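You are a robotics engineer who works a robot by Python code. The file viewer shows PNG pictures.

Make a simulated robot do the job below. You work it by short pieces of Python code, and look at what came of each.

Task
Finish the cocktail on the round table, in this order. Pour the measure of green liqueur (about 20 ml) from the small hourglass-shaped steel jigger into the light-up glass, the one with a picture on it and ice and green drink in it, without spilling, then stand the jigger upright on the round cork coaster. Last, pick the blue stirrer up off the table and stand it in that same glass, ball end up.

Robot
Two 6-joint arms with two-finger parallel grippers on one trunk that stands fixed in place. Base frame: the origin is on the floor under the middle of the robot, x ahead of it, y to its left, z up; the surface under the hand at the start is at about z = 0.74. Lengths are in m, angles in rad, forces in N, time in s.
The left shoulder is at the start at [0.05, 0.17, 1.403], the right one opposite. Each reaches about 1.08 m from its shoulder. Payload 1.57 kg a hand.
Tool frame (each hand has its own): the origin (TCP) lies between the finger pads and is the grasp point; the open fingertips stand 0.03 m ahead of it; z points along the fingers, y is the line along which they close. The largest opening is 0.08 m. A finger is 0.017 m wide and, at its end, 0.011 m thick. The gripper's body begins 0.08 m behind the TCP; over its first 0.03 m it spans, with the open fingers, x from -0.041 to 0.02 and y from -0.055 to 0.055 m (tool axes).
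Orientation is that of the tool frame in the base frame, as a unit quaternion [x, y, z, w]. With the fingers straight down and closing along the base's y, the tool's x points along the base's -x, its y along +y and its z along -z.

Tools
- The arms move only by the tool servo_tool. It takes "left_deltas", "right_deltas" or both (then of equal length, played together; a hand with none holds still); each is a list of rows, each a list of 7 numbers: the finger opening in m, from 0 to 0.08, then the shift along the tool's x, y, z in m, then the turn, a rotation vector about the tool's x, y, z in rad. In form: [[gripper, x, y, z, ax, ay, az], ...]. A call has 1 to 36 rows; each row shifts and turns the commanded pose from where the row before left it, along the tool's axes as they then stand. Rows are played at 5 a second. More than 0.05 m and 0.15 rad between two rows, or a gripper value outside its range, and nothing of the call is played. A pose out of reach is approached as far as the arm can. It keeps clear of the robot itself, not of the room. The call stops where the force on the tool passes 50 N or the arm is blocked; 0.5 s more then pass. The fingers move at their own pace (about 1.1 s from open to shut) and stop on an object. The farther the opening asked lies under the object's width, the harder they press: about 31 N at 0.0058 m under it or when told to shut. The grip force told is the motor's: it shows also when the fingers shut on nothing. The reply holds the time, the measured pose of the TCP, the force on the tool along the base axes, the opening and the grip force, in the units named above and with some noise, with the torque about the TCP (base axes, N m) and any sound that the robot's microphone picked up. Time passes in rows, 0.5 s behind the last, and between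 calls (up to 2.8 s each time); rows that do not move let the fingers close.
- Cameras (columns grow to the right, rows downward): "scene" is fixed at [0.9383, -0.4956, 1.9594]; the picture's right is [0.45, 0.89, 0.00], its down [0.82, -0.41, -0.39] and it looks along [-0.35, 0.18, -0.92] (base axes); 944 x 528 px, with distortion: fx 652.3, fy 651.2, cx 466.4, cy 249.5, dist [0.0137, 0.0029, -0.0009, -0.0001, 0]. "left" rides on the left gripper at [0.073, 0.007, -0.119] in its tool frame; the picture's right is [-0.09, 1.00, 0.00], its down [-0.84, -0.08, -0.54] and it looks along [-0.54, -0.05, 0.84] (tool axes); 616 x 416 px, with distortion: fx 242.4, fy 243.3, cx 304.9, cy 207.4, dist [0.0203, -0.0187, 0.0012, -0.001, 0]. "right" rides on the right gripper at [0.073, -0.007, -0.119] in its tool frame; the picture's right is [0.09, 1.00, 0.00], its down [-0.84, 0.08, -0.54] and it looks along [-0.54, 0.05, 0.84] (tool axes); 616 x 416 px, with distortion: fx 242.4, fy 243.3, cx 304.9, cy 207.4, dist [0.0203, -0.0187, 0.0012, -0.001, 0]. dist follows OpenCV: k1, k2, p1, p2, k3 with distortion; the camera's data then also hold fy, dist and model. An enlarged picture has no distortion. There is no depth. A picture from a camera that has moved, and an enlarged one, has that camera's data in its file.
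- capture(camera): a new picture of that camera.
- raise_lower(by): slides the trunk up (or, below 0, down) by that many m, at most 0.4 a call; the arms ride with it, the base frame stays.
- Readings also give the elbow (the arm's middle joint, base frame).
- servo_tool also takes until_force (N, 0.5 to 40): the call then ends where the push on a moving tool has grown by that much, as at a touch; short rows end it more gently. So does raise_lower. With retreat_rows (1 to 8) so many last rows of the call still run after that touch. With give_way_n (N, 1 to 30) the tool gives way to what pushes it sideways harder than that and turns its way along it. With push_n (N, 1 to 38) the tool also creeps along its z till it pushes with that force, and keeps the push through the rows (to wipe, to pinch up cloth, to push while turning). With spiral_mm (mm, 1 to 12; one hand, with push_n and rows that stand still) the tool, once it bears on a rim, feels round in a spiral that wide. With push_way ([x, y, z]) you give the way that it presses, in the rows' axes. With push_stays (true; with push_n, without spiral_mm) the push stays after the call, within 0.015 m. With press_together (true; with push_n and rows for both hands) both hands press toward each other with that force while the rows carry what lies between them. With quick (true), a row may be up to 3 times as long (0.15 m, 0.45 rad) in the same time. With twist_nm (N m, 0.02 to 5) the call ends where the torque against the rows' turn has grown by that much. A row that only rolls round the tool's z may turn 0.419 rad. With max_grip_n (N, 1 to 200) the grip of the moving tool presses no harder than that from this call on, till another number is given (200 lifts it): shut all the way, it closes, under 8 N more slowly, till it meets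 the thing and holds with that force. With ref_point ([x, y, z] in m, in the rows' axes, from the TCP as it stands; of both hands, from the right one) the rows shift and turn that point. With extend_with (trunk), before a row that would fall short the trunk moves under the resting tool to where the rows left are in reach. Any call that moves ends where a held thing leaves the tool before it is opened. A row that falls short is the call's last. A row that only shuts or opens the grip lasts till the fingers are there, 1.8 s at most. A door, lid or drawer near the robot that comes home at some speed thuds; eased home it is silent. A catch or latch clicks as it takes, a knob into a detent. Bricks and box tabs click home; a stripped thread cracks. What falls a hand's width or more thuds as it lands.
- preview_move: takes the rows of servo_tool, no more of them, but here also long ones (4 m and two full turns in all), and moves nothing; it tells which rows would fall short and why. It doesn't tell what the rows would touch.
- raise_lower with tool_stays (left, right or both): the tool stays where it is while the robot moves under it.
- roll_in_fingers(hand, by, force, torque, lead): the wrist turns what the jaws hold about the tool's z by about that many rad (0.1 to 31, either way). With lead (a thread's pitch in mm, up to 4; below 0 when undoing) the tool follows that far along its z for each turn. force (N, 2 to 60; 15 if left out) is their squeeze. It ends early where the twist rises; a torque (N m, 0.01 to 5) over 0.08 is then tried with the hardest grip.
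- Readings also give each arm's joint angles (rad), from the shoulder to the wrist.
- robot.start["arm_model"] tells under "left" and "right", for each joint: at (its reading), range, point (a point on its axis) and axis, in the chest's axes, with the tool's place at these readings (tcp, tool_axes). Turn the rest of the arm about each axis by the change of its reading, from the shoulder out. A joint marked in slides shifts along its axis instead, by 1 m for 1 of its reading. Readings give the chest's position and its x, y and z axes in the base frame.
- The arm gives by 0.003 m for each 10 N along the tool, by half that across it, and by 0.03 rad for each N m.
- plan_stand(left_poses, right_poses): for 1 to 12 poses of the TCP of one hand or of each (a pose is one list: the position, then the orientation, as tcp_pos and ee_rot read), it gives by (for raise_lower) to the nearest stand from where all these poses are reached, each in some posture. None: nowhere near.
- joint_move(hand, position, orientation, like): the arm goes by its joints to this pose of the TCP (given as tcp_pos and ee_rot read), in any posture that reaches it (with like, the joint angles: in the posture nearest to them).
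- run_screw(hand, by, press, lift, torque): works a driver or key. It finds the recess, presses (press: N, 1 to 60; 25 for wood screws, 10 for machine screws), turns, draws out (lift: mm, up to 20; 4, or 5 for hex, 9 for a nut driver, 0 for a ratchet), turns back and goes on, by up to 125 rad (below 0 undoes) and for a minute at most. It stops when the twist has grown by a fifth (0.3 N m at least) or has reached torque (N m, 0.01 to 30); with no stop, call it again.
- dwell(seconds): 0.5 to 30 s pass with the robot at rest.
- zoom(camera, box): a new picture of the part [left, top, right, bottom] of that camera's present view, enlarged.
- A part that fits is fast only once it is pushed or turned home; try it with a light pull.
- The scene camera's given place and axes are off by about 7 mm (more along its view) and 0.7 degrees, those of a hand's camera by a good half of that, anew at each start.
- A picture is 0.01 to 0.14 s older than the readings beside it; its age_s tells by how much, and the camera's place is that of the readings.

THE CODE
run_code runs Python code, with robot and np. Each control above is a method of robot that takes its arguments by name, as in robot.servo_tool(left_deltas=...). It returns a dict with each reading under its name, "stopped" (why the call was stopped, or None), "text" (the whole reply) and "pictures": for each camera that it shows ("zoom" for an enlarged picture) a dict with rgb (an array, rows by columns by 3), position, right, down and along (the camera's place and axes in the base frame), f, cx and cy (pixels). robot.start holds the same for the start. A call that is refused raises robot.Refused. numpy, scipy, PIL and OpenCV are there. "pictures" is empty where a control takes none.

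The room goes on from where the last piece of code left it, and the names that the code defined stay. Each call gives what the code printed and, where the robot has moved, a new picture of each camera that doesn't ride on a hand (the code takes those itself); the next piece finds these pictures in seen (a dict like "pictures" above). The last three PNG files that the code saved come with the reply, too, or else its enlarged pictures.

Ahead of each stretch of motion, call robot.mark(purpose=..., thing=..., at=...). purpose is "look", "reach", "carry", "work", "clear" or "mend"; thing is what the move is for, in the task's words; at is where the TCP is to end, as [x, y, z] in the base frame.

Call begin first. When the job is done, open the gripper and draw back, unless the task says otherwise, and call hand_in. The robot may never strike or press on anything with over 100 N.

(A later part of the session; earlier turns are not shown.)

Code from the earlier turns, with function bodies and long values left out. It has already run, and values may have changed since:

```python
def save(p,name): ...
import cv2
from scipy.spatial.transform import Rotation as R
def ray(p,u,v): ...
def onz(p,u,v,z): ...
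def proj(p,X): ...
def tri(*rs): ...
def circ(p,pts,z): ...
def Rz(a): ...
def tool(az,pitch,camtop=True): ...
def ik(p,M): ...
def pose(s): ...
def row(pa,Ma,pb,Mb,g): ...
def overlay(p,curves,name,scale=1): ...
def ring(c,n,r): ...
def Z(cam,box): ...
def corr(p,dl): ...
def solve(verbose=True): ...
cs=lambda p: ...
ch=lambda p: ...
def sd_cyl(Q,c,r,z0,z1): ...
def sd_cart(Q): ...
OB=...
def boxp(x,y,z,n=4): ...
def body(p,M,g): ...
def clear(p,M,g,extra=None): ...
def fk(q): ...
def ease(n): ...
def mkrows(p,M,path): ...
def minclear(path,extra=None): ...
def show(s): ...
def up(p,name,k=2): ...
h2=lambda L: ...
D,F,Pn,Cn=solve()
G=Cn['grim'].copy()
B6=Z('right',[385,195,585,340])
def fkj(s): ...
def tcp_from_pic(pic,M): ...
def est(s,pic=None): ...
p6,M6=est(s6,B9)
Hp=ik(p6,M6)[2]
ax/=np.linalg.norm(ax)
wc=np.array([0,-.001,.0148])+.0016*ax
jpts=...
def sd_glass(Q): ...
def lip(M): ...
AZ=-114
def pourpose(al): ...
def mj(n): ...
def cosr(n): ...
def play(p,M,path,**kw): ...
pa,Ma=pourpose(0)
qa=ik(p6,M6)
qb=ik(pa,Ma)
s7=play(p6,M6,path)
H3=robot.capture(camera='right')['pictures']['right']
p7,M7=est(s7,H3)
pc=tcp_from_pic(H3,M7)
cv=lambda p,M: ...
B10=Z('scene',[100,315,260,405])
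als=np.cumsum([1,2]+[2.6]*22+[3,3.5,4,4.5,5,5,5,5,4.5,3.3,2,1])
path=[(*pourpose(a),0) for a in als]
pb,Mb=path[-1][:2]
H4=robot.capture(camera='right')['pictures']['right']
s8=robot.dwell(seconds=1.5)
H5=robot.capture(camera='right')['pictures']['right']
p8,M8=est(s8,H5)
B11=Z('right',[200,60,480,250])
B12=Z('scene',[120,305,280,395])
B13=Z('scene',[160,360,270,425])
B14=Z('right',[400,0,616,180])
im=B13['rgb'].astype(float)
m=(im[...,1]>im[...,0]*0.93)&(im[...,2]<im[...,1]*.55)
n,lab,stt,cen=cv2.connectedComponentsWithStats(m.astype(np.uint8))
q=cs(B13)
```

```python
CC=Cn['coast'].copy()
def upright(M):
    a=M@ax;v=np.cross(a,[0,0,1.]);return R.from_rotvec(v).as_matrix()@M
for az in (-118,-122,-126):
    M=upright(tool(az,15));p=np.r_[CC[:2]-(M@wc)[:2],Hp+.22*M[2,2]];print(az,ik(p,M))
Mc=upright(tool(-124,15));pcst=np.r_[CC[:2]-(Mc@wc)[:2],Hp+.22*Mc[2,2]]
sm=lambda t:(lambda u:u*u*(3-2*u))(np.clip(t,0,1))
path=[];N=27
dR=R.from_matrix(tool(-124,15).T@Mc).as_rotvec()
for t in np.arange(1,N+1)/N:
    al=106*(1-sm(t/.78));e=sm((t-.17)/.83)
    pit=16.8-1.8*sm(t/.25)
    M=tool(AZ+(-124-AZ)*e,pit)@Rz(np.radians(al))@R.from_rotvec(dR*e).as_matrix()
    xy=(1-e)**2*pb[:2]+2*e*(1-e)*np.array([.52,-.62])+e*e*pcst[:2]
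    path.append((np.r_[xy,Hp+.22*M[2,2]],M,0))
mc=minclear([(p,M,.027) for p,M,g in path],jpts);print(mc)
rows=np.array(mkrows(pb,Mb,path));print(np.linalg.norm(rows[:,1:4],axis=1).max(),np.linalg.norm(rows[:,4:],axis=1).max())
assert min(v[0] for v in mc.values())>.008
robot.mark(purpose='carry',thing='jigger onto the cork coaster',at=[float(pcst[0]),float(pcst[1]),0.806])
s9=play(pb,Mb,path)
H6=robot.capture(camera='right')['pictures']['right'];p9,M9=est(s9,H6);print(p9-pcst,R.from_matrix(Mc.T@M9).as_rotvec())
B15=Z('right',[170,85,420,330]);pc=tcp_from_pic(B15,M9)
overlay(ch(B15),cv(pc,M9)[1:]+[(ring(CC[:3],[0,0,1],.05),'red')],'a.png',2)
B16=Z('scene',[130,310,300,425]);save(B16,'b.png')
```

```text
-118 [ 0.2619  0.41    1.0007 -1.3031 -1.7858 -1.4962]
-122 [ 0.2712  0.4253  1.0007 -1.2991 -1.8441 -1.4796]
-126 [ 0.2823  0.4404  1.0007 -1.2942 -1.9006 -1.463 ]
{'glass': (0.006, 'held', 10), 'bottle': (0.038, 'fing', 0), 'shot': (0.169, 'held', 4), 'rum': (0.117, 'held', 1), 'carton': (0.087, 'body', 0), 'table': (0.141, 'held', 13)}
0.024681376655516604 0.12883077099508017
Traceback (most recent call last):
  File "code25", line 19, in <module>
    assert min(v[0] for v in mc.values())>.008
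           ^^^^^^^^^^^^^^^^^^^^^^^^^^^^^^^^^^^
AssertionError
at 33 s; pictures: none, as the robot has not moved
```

```python
path=[];N=26
for t in np.arange(1,N+1)/N:
    al=106*(1-sm(t/.85));e=sm((t-.14)/.86)
    pit=16.8-1.8*sm(t/.25)
    M=tool(AZ+(-124-AZ)*e,pit)@Rz(np.radians(al))@R.from_rotvec(dR*e).as_matrix()
    xy=(1-e)**2*pb[:2]+2*e*(1-e)*np.array([.535,-.62])+e*e*pcst[:2]
    path.append((np.r_[xy,Hp+.22*M[2,2]],M,0))
mc=minclear([(p,M,.027) for p,M,g in path],jpts);print(mc)
assert min(v[0] for v in mc.values())>.01
robot.mark(purpose='carry',thing='jigger onto the cork coaster',at=[float(pcst[0]),float(pcst[1]),0.806])
s9=play(pb,Mb,path)
H6=robot.capture(camera='right')['pictures']['right'];p9,M9=est(s9,H6);print(p9-pcst,R.from_matrix(Mc.T@M9).as_rotvec())
B15=Z('right',[170,85,420,330]);pc=tcp_from_pic(B15,M9)
overlay(ch(B15),cv(pc,M9)[1:]+[(ring(CC[:3],[0,0,1],.05),'red')],'a.png',2)
B16=Z('scene',[130,310,300,425]);save(B16,'b.png')
```

```text
{'glass': (0.013, 'fing', 0), 'bottle': (0.038, 'fing', 0), 'shot': (0.17, 'fing', 0), 'rum': (0.117, 'held', 1), 'carton': (0.087, 'body', 0), 'table': (0.141, 'held', 14)}
{'stopped': None, 'time': 39.2, 'right_tcp_pos': [0.3498, -0.4669, 0.9434], 'right_ee_rot': [-0.368, 0.703, -0.291, -0.535], 'right_force': [-0.3, 0.7, 0.2], 'right_wrist_torque': [0.03, -0.03, -0.01], 'right_finger_gap': 0.0266, 'right_finger_force': 13.4, 'right_joint angles': [0.279, 0.0, 0.023, 0.01, -1.297, -1.869, -1.471], 'right_elbow': [0.3701, -0.2632, 1.0037], "right joints allow a turn about the tool's z of": [4.363, -1.396], 'chest position': [0.0006, -0.0019, 1.0008]}
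[ 0.0004 -0.0004  0.0007] [ 0.     -0.0001  0.0005]
at 39 s; pictures: scene, a.png, b.png
```

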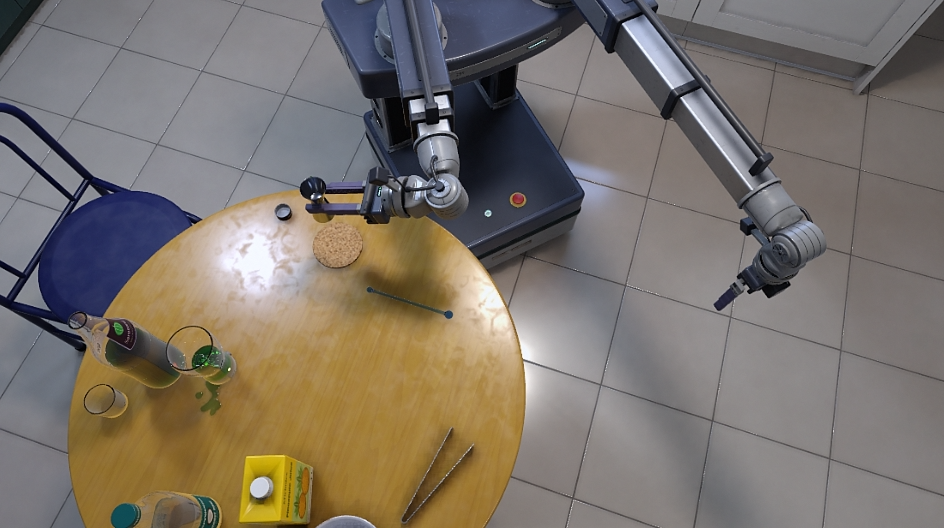

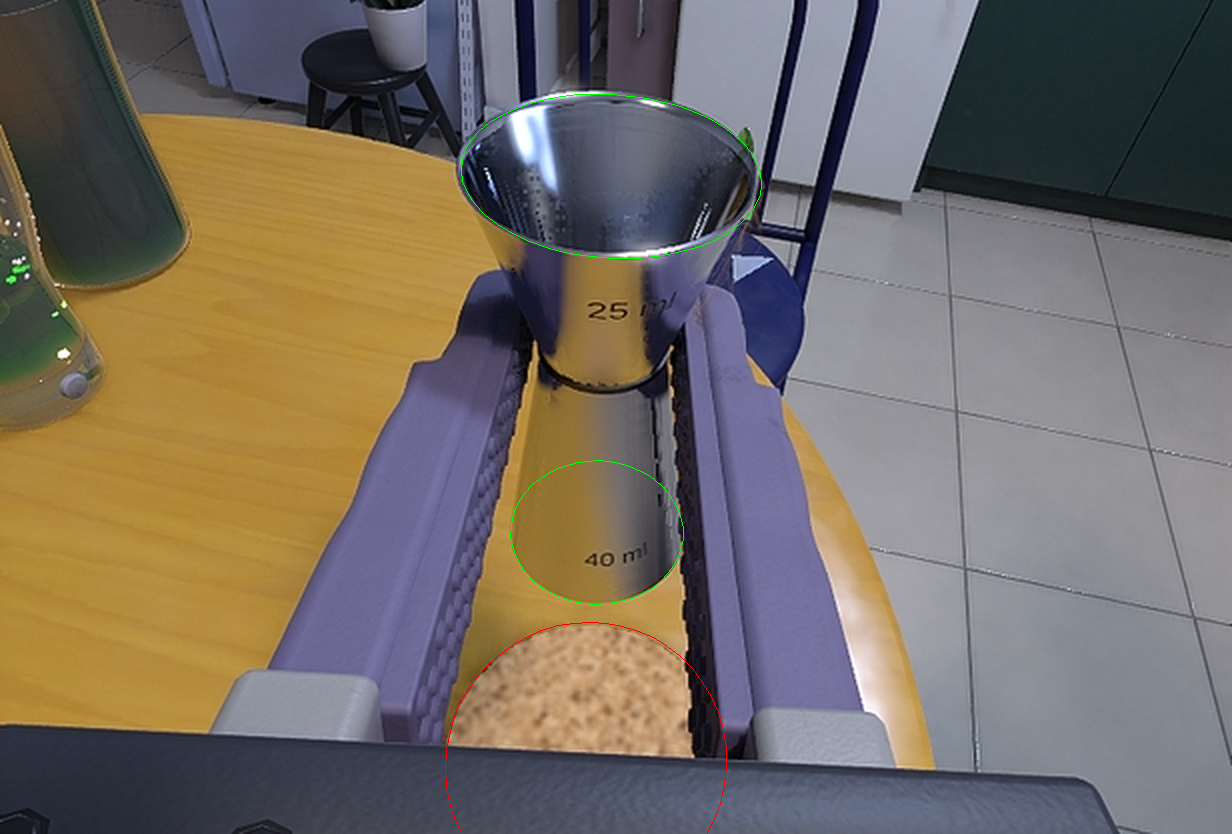

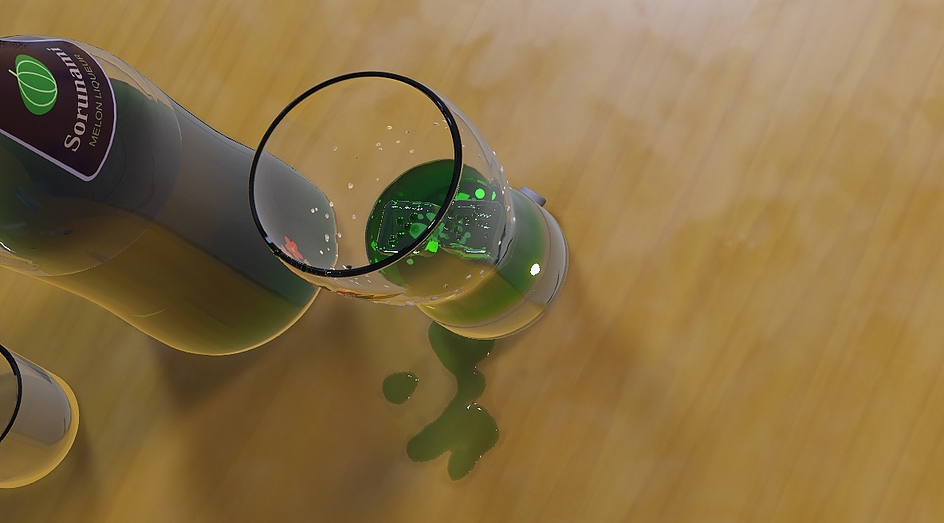

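```python
print(clear(p9-[0,0,.138],M9,.075))
s=robot.raise_lower(by=-0.127);show(s)
s10=robot.raise_lower(by=-0.014,until_force=2.0);show(s10);print(s10['text'][:300])
B17=Z('right',[170,85,420,330]);p10,M10=est(s10,B17);print(p10);pc=tcp_from_pic(B17,M10)
overlay(ch(B17),cv(pc,M10)[1:]+[(ring(CC[:3],[0,0,1],.05),'red')],'a.png',2)
```

```text
{'glass': (0.229, 'fing'), 'bottle': (0.304, 'fing'), 'shot': (0.419, 'fing'), 'rum': (0.454, 'fing'), 'carton': (0.368, 'fing'), 'table': (0.039, 'body')}
{'stopped': None, 'time': 41.1, 'right_tcp_pos': [0.3486, -0.4659, 0.8165], 'right_ee_rot': [-0.368, 0.703, -0.291, -0.535], 'right_force': [-0.4, 0.8, -0.2], 'right_wrist_torque': [0.01, -0.03, 0.03], 'right_finger_gap': 0.0266, 'right_finger_force': 14.2, 'right_joint angles': [0.278, 0.0, 0.023, 0.01, -1.297, -1.871, -1.471], 'right_elbow': [0.3703, -0.2619, 0.8748], 'chest position': [-0.0, 0.0007, 0.8733]}
{'stopped': 'the force on the tool changed by as much as was asked; the commanded pose is now the measured one', 'time': 42.8, 'right_tcp_pos': [0.3504, -0.4658, 0.8044], 'right_ee_rot': [-0.368, 0.702, -0.292, -0.535], 'right_force': [0.1, -0.9, -1.2], 'right_wrist_torque': [0.0, 0.01, -0.04], 'right_finger_gap': 0.0255, 'right_finger_force': 13.6, 'right_joint angles': [0.278, 0.0, 0.023, 0.01, -1.299, -1.871, -1.471], 'right_elbow': [0.3704, -0.2602, 0.865], 'chest position': [0.0002, -0.001, 0.8618]}
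time: 42.8
left_tcp_pos: [0.7926, 0.1692, 0.6417]
left_ee_rot: [0.0, 1.0, 0.001, 0.0]
left_force: [0.1, -0.2, 0.0]
left_wrist_torque: [-0.01, 0.01, -0.01]
left_finger_gap: 0.0801
left_finger_force: 0.0
left_joint angles: [0.0, 0.0, 0.157, 0.187, 0.0, -1.571, 0.0]
left_elbow: [0.692, 0.1672, 0.8638]

[ 0.3493 -0.4659  0.8058]
at 43 s; pictures: scene, a.png
```

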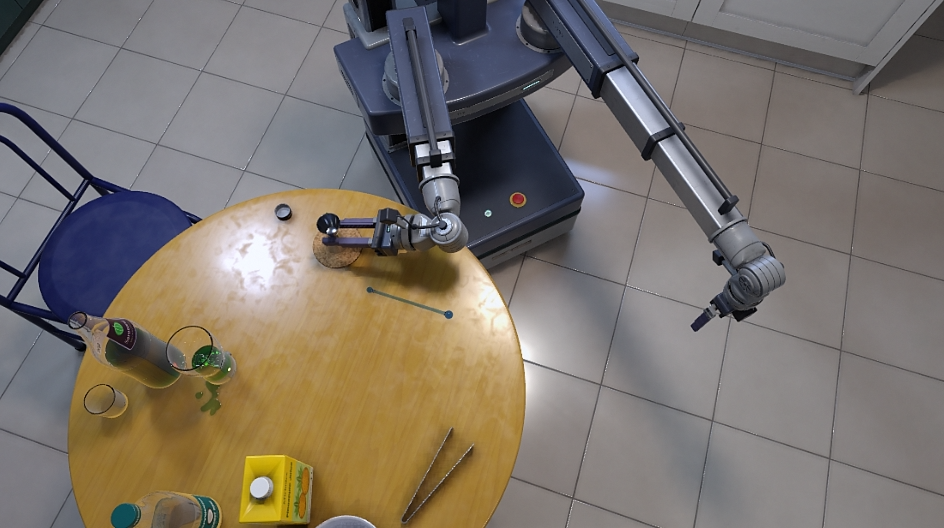

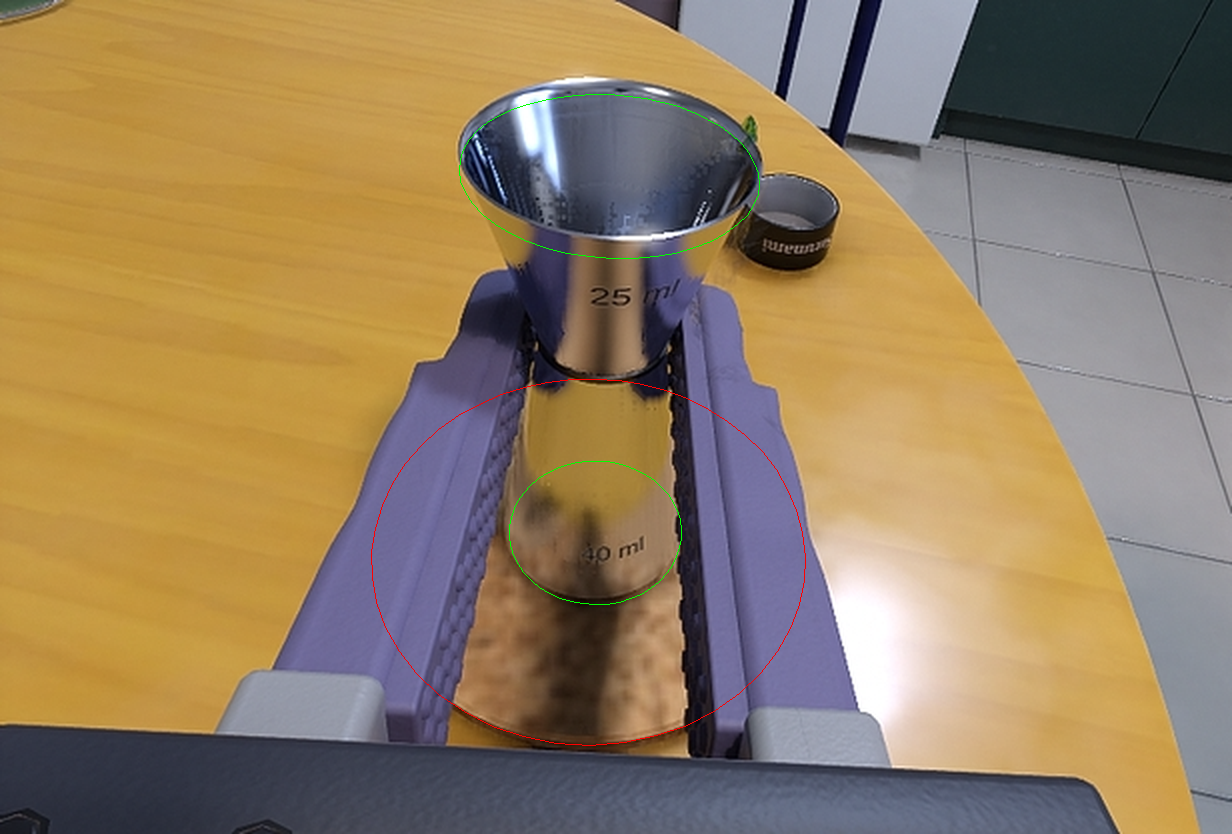

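```python
robot.mark(purpose='clear',thing='jigger',at=list(map(float,p10+[0,0,.15])))
s=robot.servo_tool(right_deltas=[[.072,0,0,0,0,0,0]]);show(s)
B18=Z('right',[170,85,420,330]);save(B18,'a.png')
assert s['right_finger_gap']>.066
s11=robot.raise_lower(by=0.15);show(s11)
B19=Z('scene',[340,262,480,342]);save(B19,'b.png')
B20=Z('scene',[260,185,420,275]);save(B20,'c.png')
```

```text
{'stopped': None, 'time': 44.6, 'left_mean force': [-0.13, 0.13, -0.1], 'right_tcp_pos': [0.3484, -0.4669, 0.8047], 'right_ee_rot': [-0.368, 0.703, -0.291, -0.535], 'right_force': [-0.6, 0.9, 0.1], 'right_mean force': [-0.09, -0.01, 0.02], 'right_wrist_torque': [-0.03, -0.04, -0.01], 'right_finger_gap': 0.0719, 'right_finger_force': 0.0, 'right_joint angles': [0.281, 0.0, 0.023, 0.01, -1.297, -1.869, -1.473], 'right_elbow': [0.3715, -0.2606, 0.8633], "right joints allow a turn about the tool's z of": [4.363, -1.396], 'chest position': [0.0002, -0.001, 0.8618]}
{'stopped': None, 'time': 46.9, 'right_tcp_pos': [0.3489, -0.4671, 0.9549], 'right_ee_rot': [-0.368, 0.703, -0.291, -0.535], 'right_force': [0.1, -0.4, 0.8], 'right_wrist_torque': [-0.05, 0.03, -0.01], 'right_finger_gap': 0.0719, 'right_finger_force': 0.1, 'right_joint angles': [0.281, 0.0, 0.023, 0.01, -1.297, -1.869, -1.471], 'right_elbow': [0.3721, -0.2632, 1.0141], 'chest position': [0.0016, -0.0011, 1.0118]}
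at 47 s; pictures: scene, a.png, b.png, c.png
```

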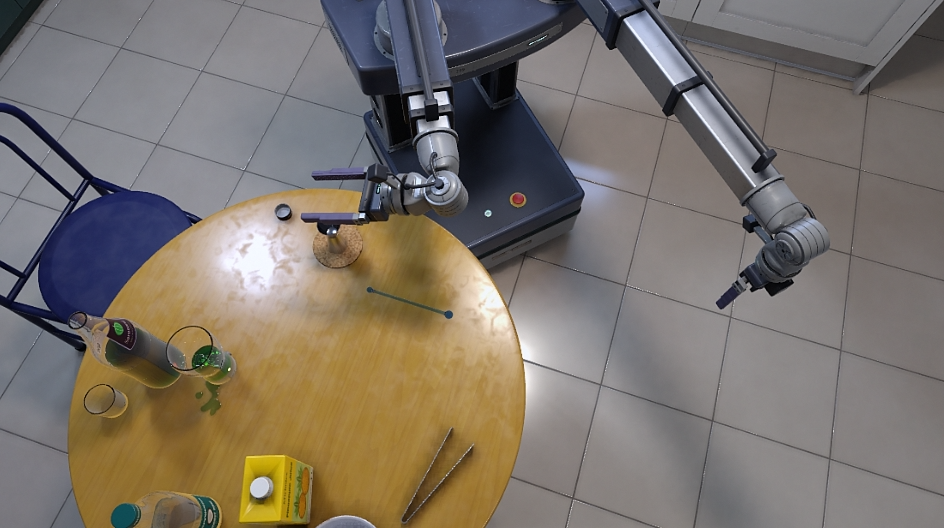

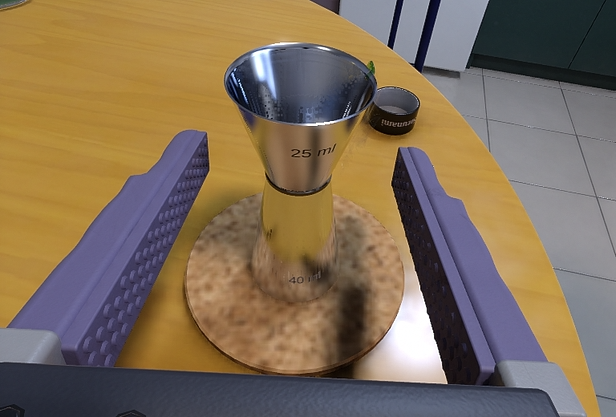

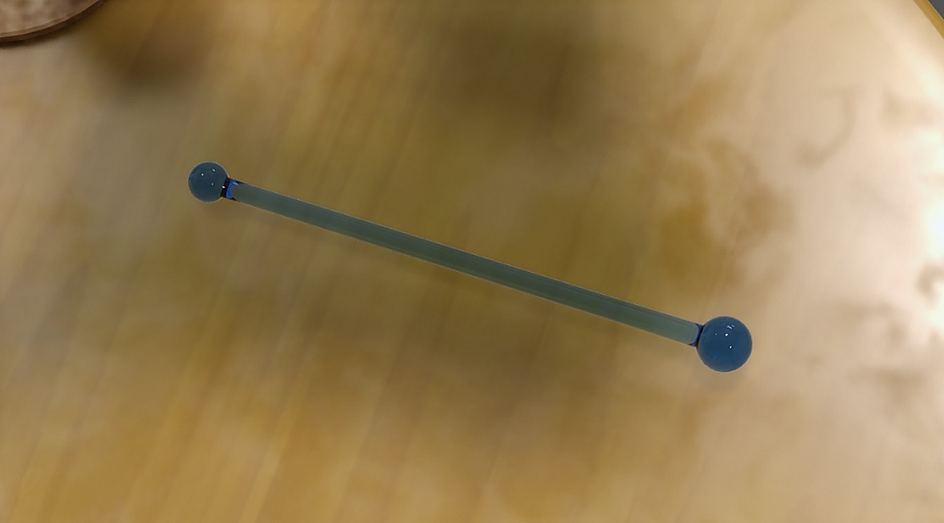

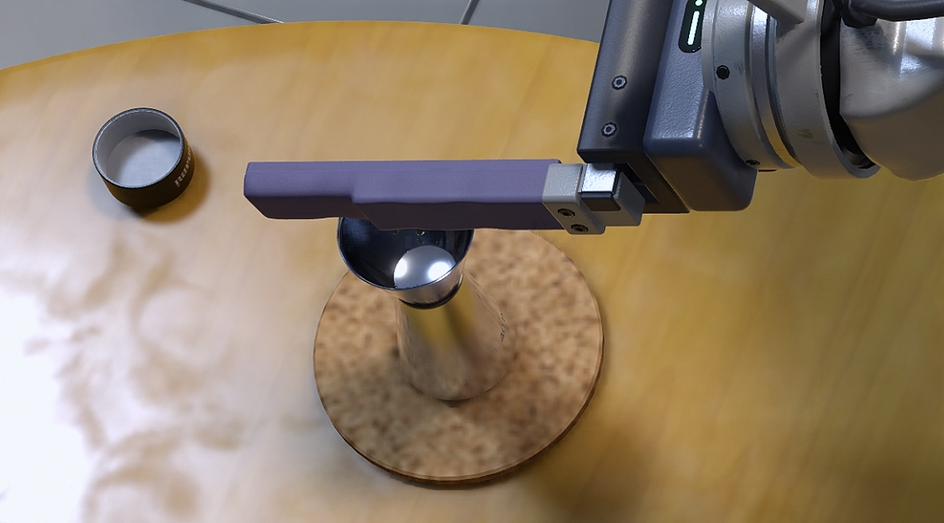

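```python
OB['jigger']=lambda Q:sd_cyl(Q,CC,.025,.7,.842)
p11,M11=est(s11);Hs=ik(p11,M11)[2]
Ks=onz(cs(B19),208,182,.7465);Kb=onz(cs(B19),724.5,344,.7485);print(Ks,Kb,np.linalg.norm(Ks-Kb))
us=(Ks-Kb)/np.linalg.norm(Ks-Kb);azs=np.degrees(np.arctan2(us[1],us[0]))
Ms=tool(azs,70);gp=Kb+.022*us;ps=gp-.026*Ms[:,2];print(azs,ps)
ph=np.r_[ps[:2],Hs+.22*Ms[2,2]]
qa=ik(p11,M11);qb=ik(ph,Ms);print(qa,qb)
path=[(*fk(qa+(qb-qa)*e),.072-.042*e) for e in ease(13)]
print(minclear(path))
robot.mark(purpose='reach',thing='blue stirrer',at=list(map(float,ps)))
s12=play(p11,M11,path)
H7=robot.capture(camera='right')['pictures']['right'];p12,M12=est(s12,H7);print(p12-ph,R.from_matrix(Ms.T@M12).as_rotvec())
overlay(ch(H7),[([Ks,Kb],'red'),([gp],'lime')],'a.png',2)
B21=Z('right',[210,150,370,280]);overlay(ch(B21),[([Ks,Kb],'red'),([gp],'lime')],'b.png',2)
```

```text
[ 0.4604 -0.4599  0.7465] [ 0.5753 -0.3446  0.7485] 0.16286623107961584
-134.91752335428353 [ 0.5661 -0.3539  0.7727]
[ 0.2802  0.4331  1.0124 -1.2968 -1.87   -1.4715] [ 0.224   0.5831  1.0124 -0.2991 -1.7535 -1.0384]
{'glass': (0.229, 'fing', 3), 'bottle': (0.304, 'fing', 0), 'shot': (0.438, 'fing', 3), 'rum': (0.429, 'fing', 5), 'carton': (0.309, 'fing', 7), 'table': (0.034, 'fing', 12), 'jigger': (0.032, 'fing', 4)}
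{'stopped': None, 'time': 50.0, 'right_tcp_pos': [0.5675, -0.3526, 0.8044], 'right_ee_rot': [-0.379, 0.909, -0.067, -0.16], 'right_force': [0.2, -0.3, 0.6], 'right_wrist_torque': [0.02, -0.03, 0.01], 'right_finger_gap': 0.0309, 'right_finger_force': 0.0, 'right_joint angles': [0.223, 0.0, 0.098, 0.086, -0.3, -1.752, -1.04], 'right_elbow': [0.5213, -0.2771, 1.0132], "right joints allow a turn about the tool's z of": [4.014, -1.92], 'chest position': [0.0018, -0.0011, 1.0118]}
[ 0.0013  0.0011 -0.0007] [ 0.0018 -0.0002 -0.0026]
at 50 s; pictures: scene, a.png, b.png
```

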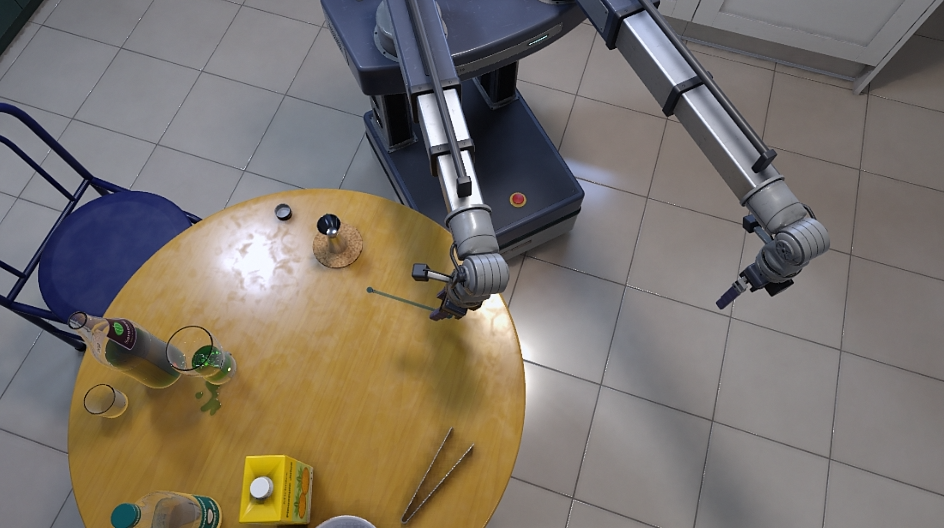

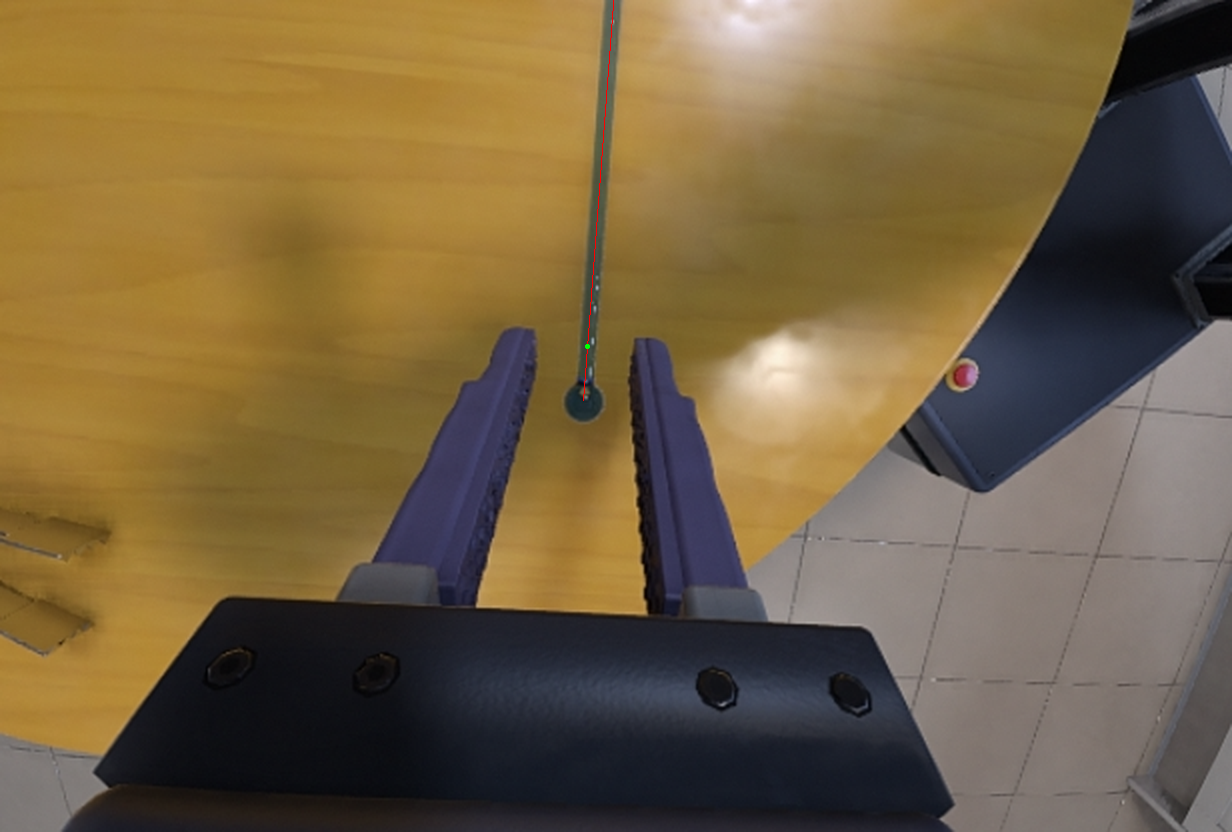

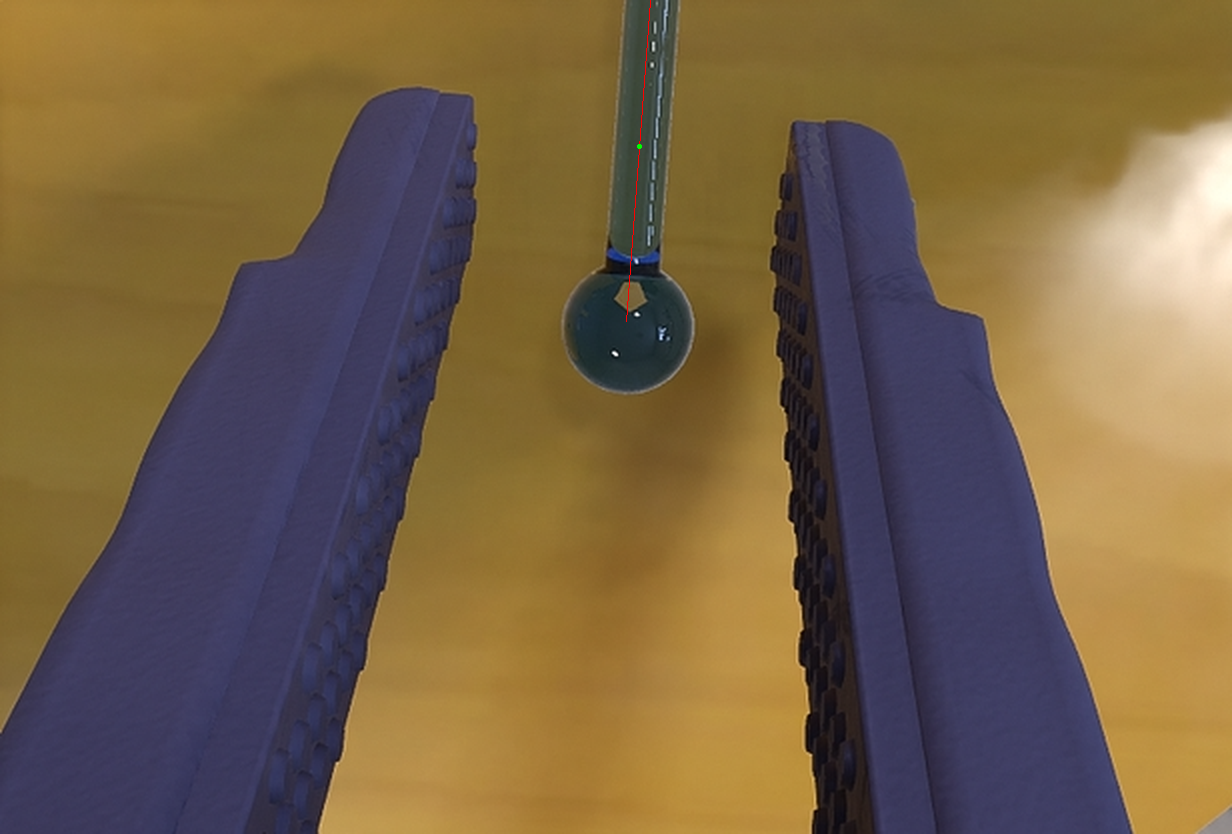

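```python
uvb=h2([(628,329)])[0]
Kt,e=tri(ray(ch(B21),*uvb),ray(cs(B19),724.5,344));print(Kt,e)
pc=tcp_from_pic(B21,M12);Kh=onz(ch(B21),*uvb,.7485);print(Kh,pc,p12)
dz=-0.0312
print('ball in tool',M12.T@(Kh-pc-[0,0,dz]),'low corner',(p12+[0,0,dz]+M12@[-.0085,0,.03])[2], 'ball diam',66/B21['f']*np.linalg.norm(Kh-ch(B21)['position']))
s13=robot.raise_lower(by=dz,until_force=3.0);show(s13)
B22=Z('right',[210,120,370,250]);p13,M13=est(s13,B22);print(p13)
overlay(ch(B22),[([Ks,Kh],'red')],'b.png',2)
```

```text
[ 0.5756 -0.3443  0.7495] [np.float64(0.0004063618446752783), np.float64(0.0004063618446752167)]
[ 0.5757 -0.3438  0.7485] [ 0.5672 -0.352   0.8047] [ 0.5674 -0.3528  0.805 ]
ball in tool [-0.0197 -0.0003  0.0194] low corner 0.7426602435669274 ball diam 0.016652800098328622
{'stopped': None, 'time': 52.5, 'right_tcp_pos': [0.5657, -0.3532, 0.7733], 'right_ee_rot': [-0.379, 0.909, -0.068, -0.161], 'right_force': [0.2, -0.5, -0.3], 'right_wrist_torque': [0.0, -0.01, 0.02], 'right_finger_gap': 0.0309, 'right_finger_force': 0.1, 'right_joint angles': [0.222, 0.0, 0.098, 0.086, -0.3, -1.752, -1.04], 'right_elbow': [0.5242, -0.2778, 0.9772], 'chest position': [0.0002, -0.0006, 0.9808]}
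[ 0.5667 -0.353   0.773 ]
at 53 s; pictures: scene, b.png
```

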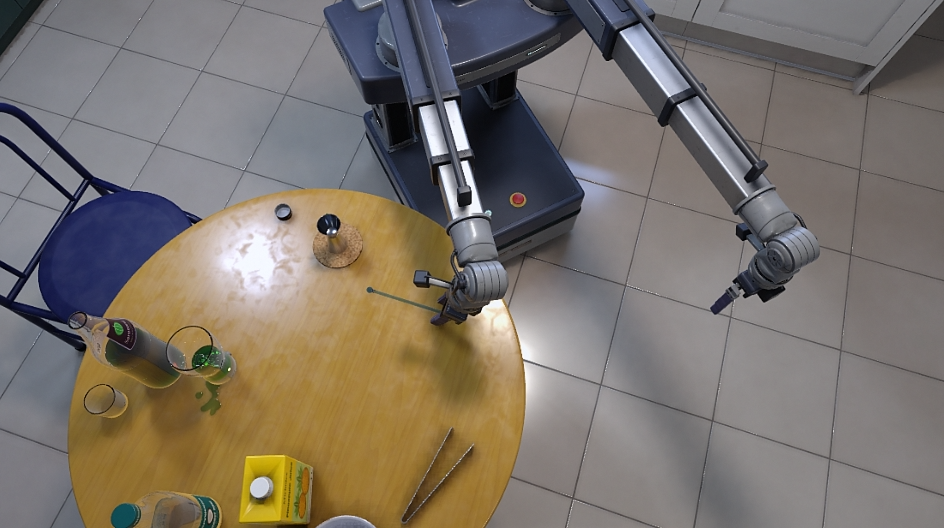

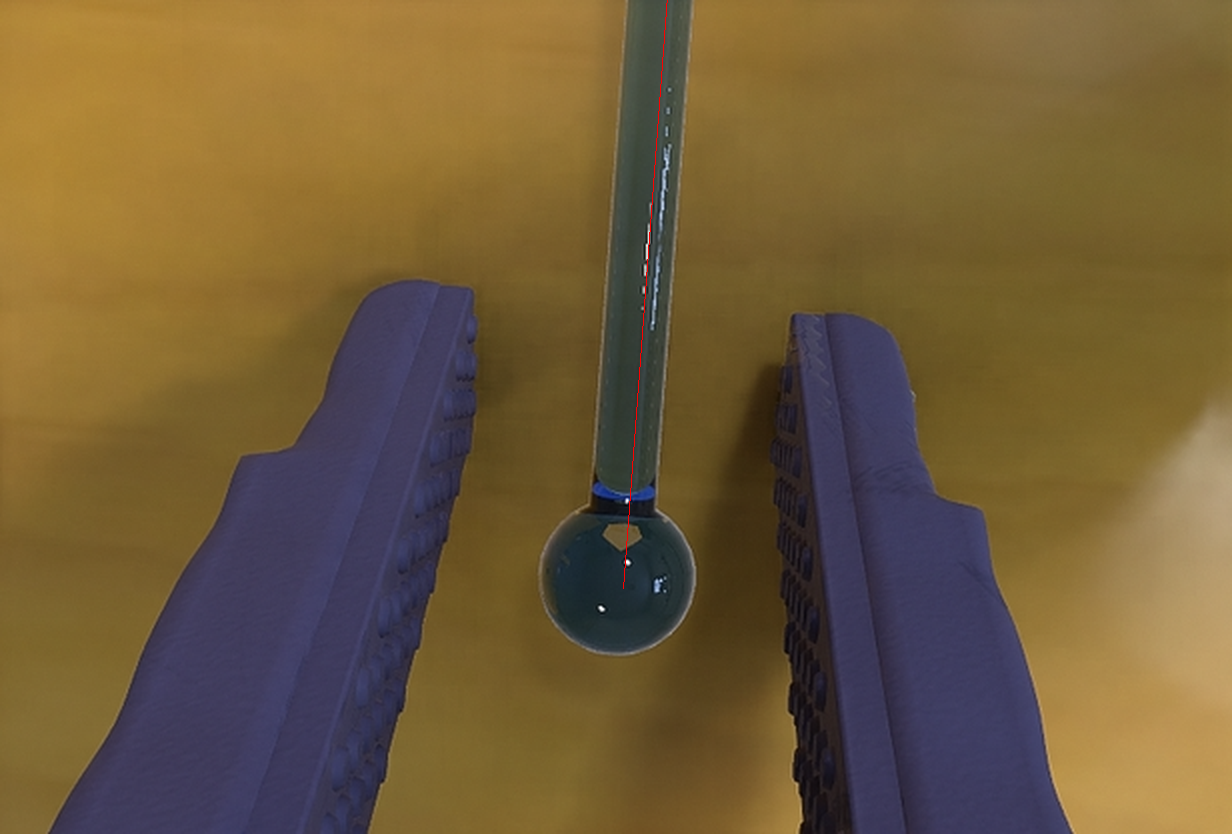

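```python
s=robot.servo_tool(right_deltas=[[0,0,0,0,0,0,0]],max_grip_n=16);show(s)
B23=Z('right',[210,120,370,250]);save(B23,'a.png')
assert 0.002<s['right_finger_gap']<0.009
robot.mark(purpose='carry',thing='blue stirrer into the light-up glass',at=[0.445,-0.745,0.918])
s14=robot.raise_lower(by=0.165);show(s14)
B24=Z('right',[210,120,370,250]);save(B24,'b.png');p14,M14=est(s14,B24)
B25=Z('scene',[320,215,500,320]);save(B25,'c.png')
```

```text
{'stopped': None, 'time': 54.6, 'left_mean force': [-0.07, 0.09, -0.16], 'right_tcp_pos': [0.5656, -0.3536, 0.7733], 'right_ee_rot': [-0.379, 0.909, -0.066, -0.161], 'right_force': [0.6, -0.7, 1.1], 'right_mean force': [-0.08, 0.02, 0.32], 'right_wrist_torque': [0.0, 0.02, 0.02], 'right_finger_gap': 0.0054, 'right_finger_force': 16.2, 'right_joint angles': [0.223, 0.0, 0.098, 0.086, -0.298, -1.754, -1.042], 'right_elbow': [0.5213, -0.2771, 0.9795], "right joints allow a turn about the tool's z of": [4.014, -1.92], 'chest position': [0.0001, -0.0006, 0.9809]}
{'stopped': None, 'time': 57.0, 'right_tcp_pos': [0.5677, -0.3532, 0.9387], 'right_ee_rot': [-0.379, 0.909, -0.065, -0.161], 'right_force': [-0.1, 0.0, -0.4], 'right_wrist_torque': [-0.01, -0.03, 0.02], 'right_finger_gap': 0.0054, 'right_finger_force': 16.7, 'right_joint angles': [0.223, 0.0, 0.098, 0.087, -0.298, -1.754, -1.042], 'right_elbow': [0.5216, -0.2773, 1.1468], 'chest position': [0.0005, -0.0001, 1.1453]}
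at 57 s; pictures: scene, a.png, b.png, c.png
```

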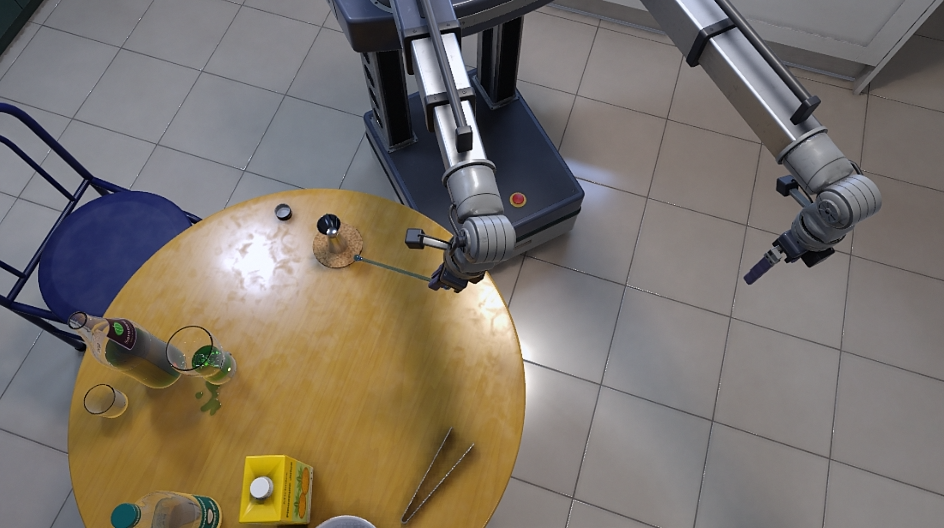

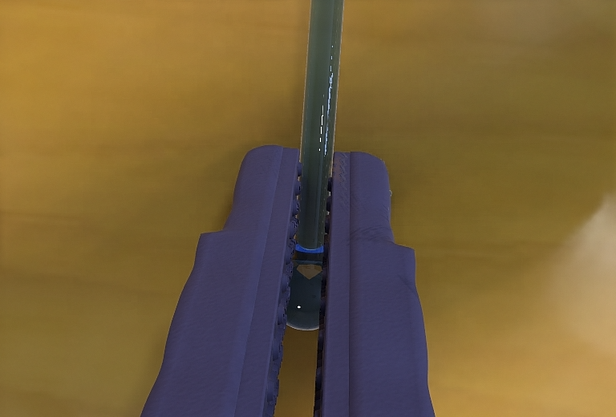

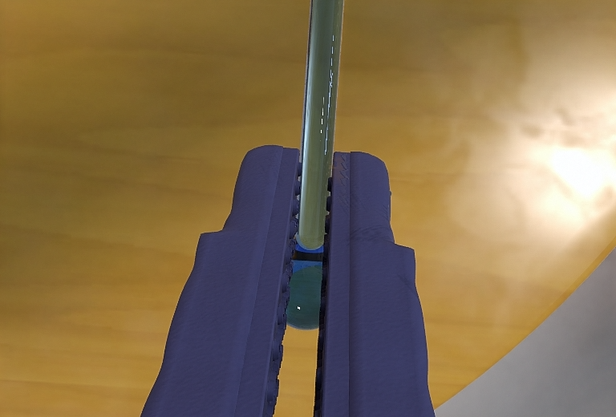

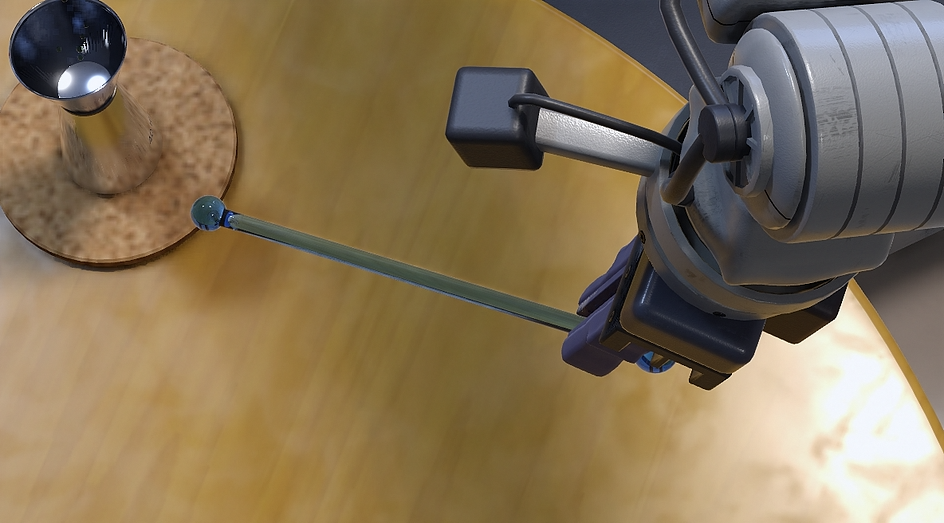

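```python
kb=np.array([-.0195,0,.0192]);ks=M13.T@(Ks-p13);print(ks,np.linalg.norm(ks-kb));ks[1]=0
print(proj(cs(B25),[p14+M14@ks,p14+M14@kb]))
ud=(ks-kb)/np.linalg.norm(ks-kb);print(np.degrees(np.arctan2(ud[2],ud[0])))
spts=np.vstack([ring(kb+(ks-kb)*t,ud,.003)[::6] for t in np.linspace(0,1,25)]+[ring(ks,ud,.006),[ks+.006*ud]])
B26=Z('scene',[160,325,255,392])
e153=np.array([np.cos(np.radians(152)),np.sin(np.radians(152)),0])
overlay(cs(B26),[(ring([*G[:2],.805],[0,0,1],.028),'cyan'),(ring(np.r_[G[:2],.805]+.017*e153,[0,0,1],.006),'red'),([[*G[:2],.805]],'red')],'a.png',2)
overlay(ch(B14),[(ring([*G[:2],.805],[0,0,1],.028),'cyan'),(ring(np.r_[G[:2],.805]+.017*e153,[0,0,1],.006),'red'),([[*G[:2],.805]],'red'),(ring([*G[:2],.785],[0,0,1],.0275),'yellow'),(ring([*G[:2],.762],[0,0,1],.025),'lime')],'b.png',2)
```

```text
[0.1326 0.0004 0.0766] 0.16254359837961724
[[209.348  211.7552]
 [655.6751 347.3998]]
20.692634019208562
at 57 s; pictures: a.png, b.png
```

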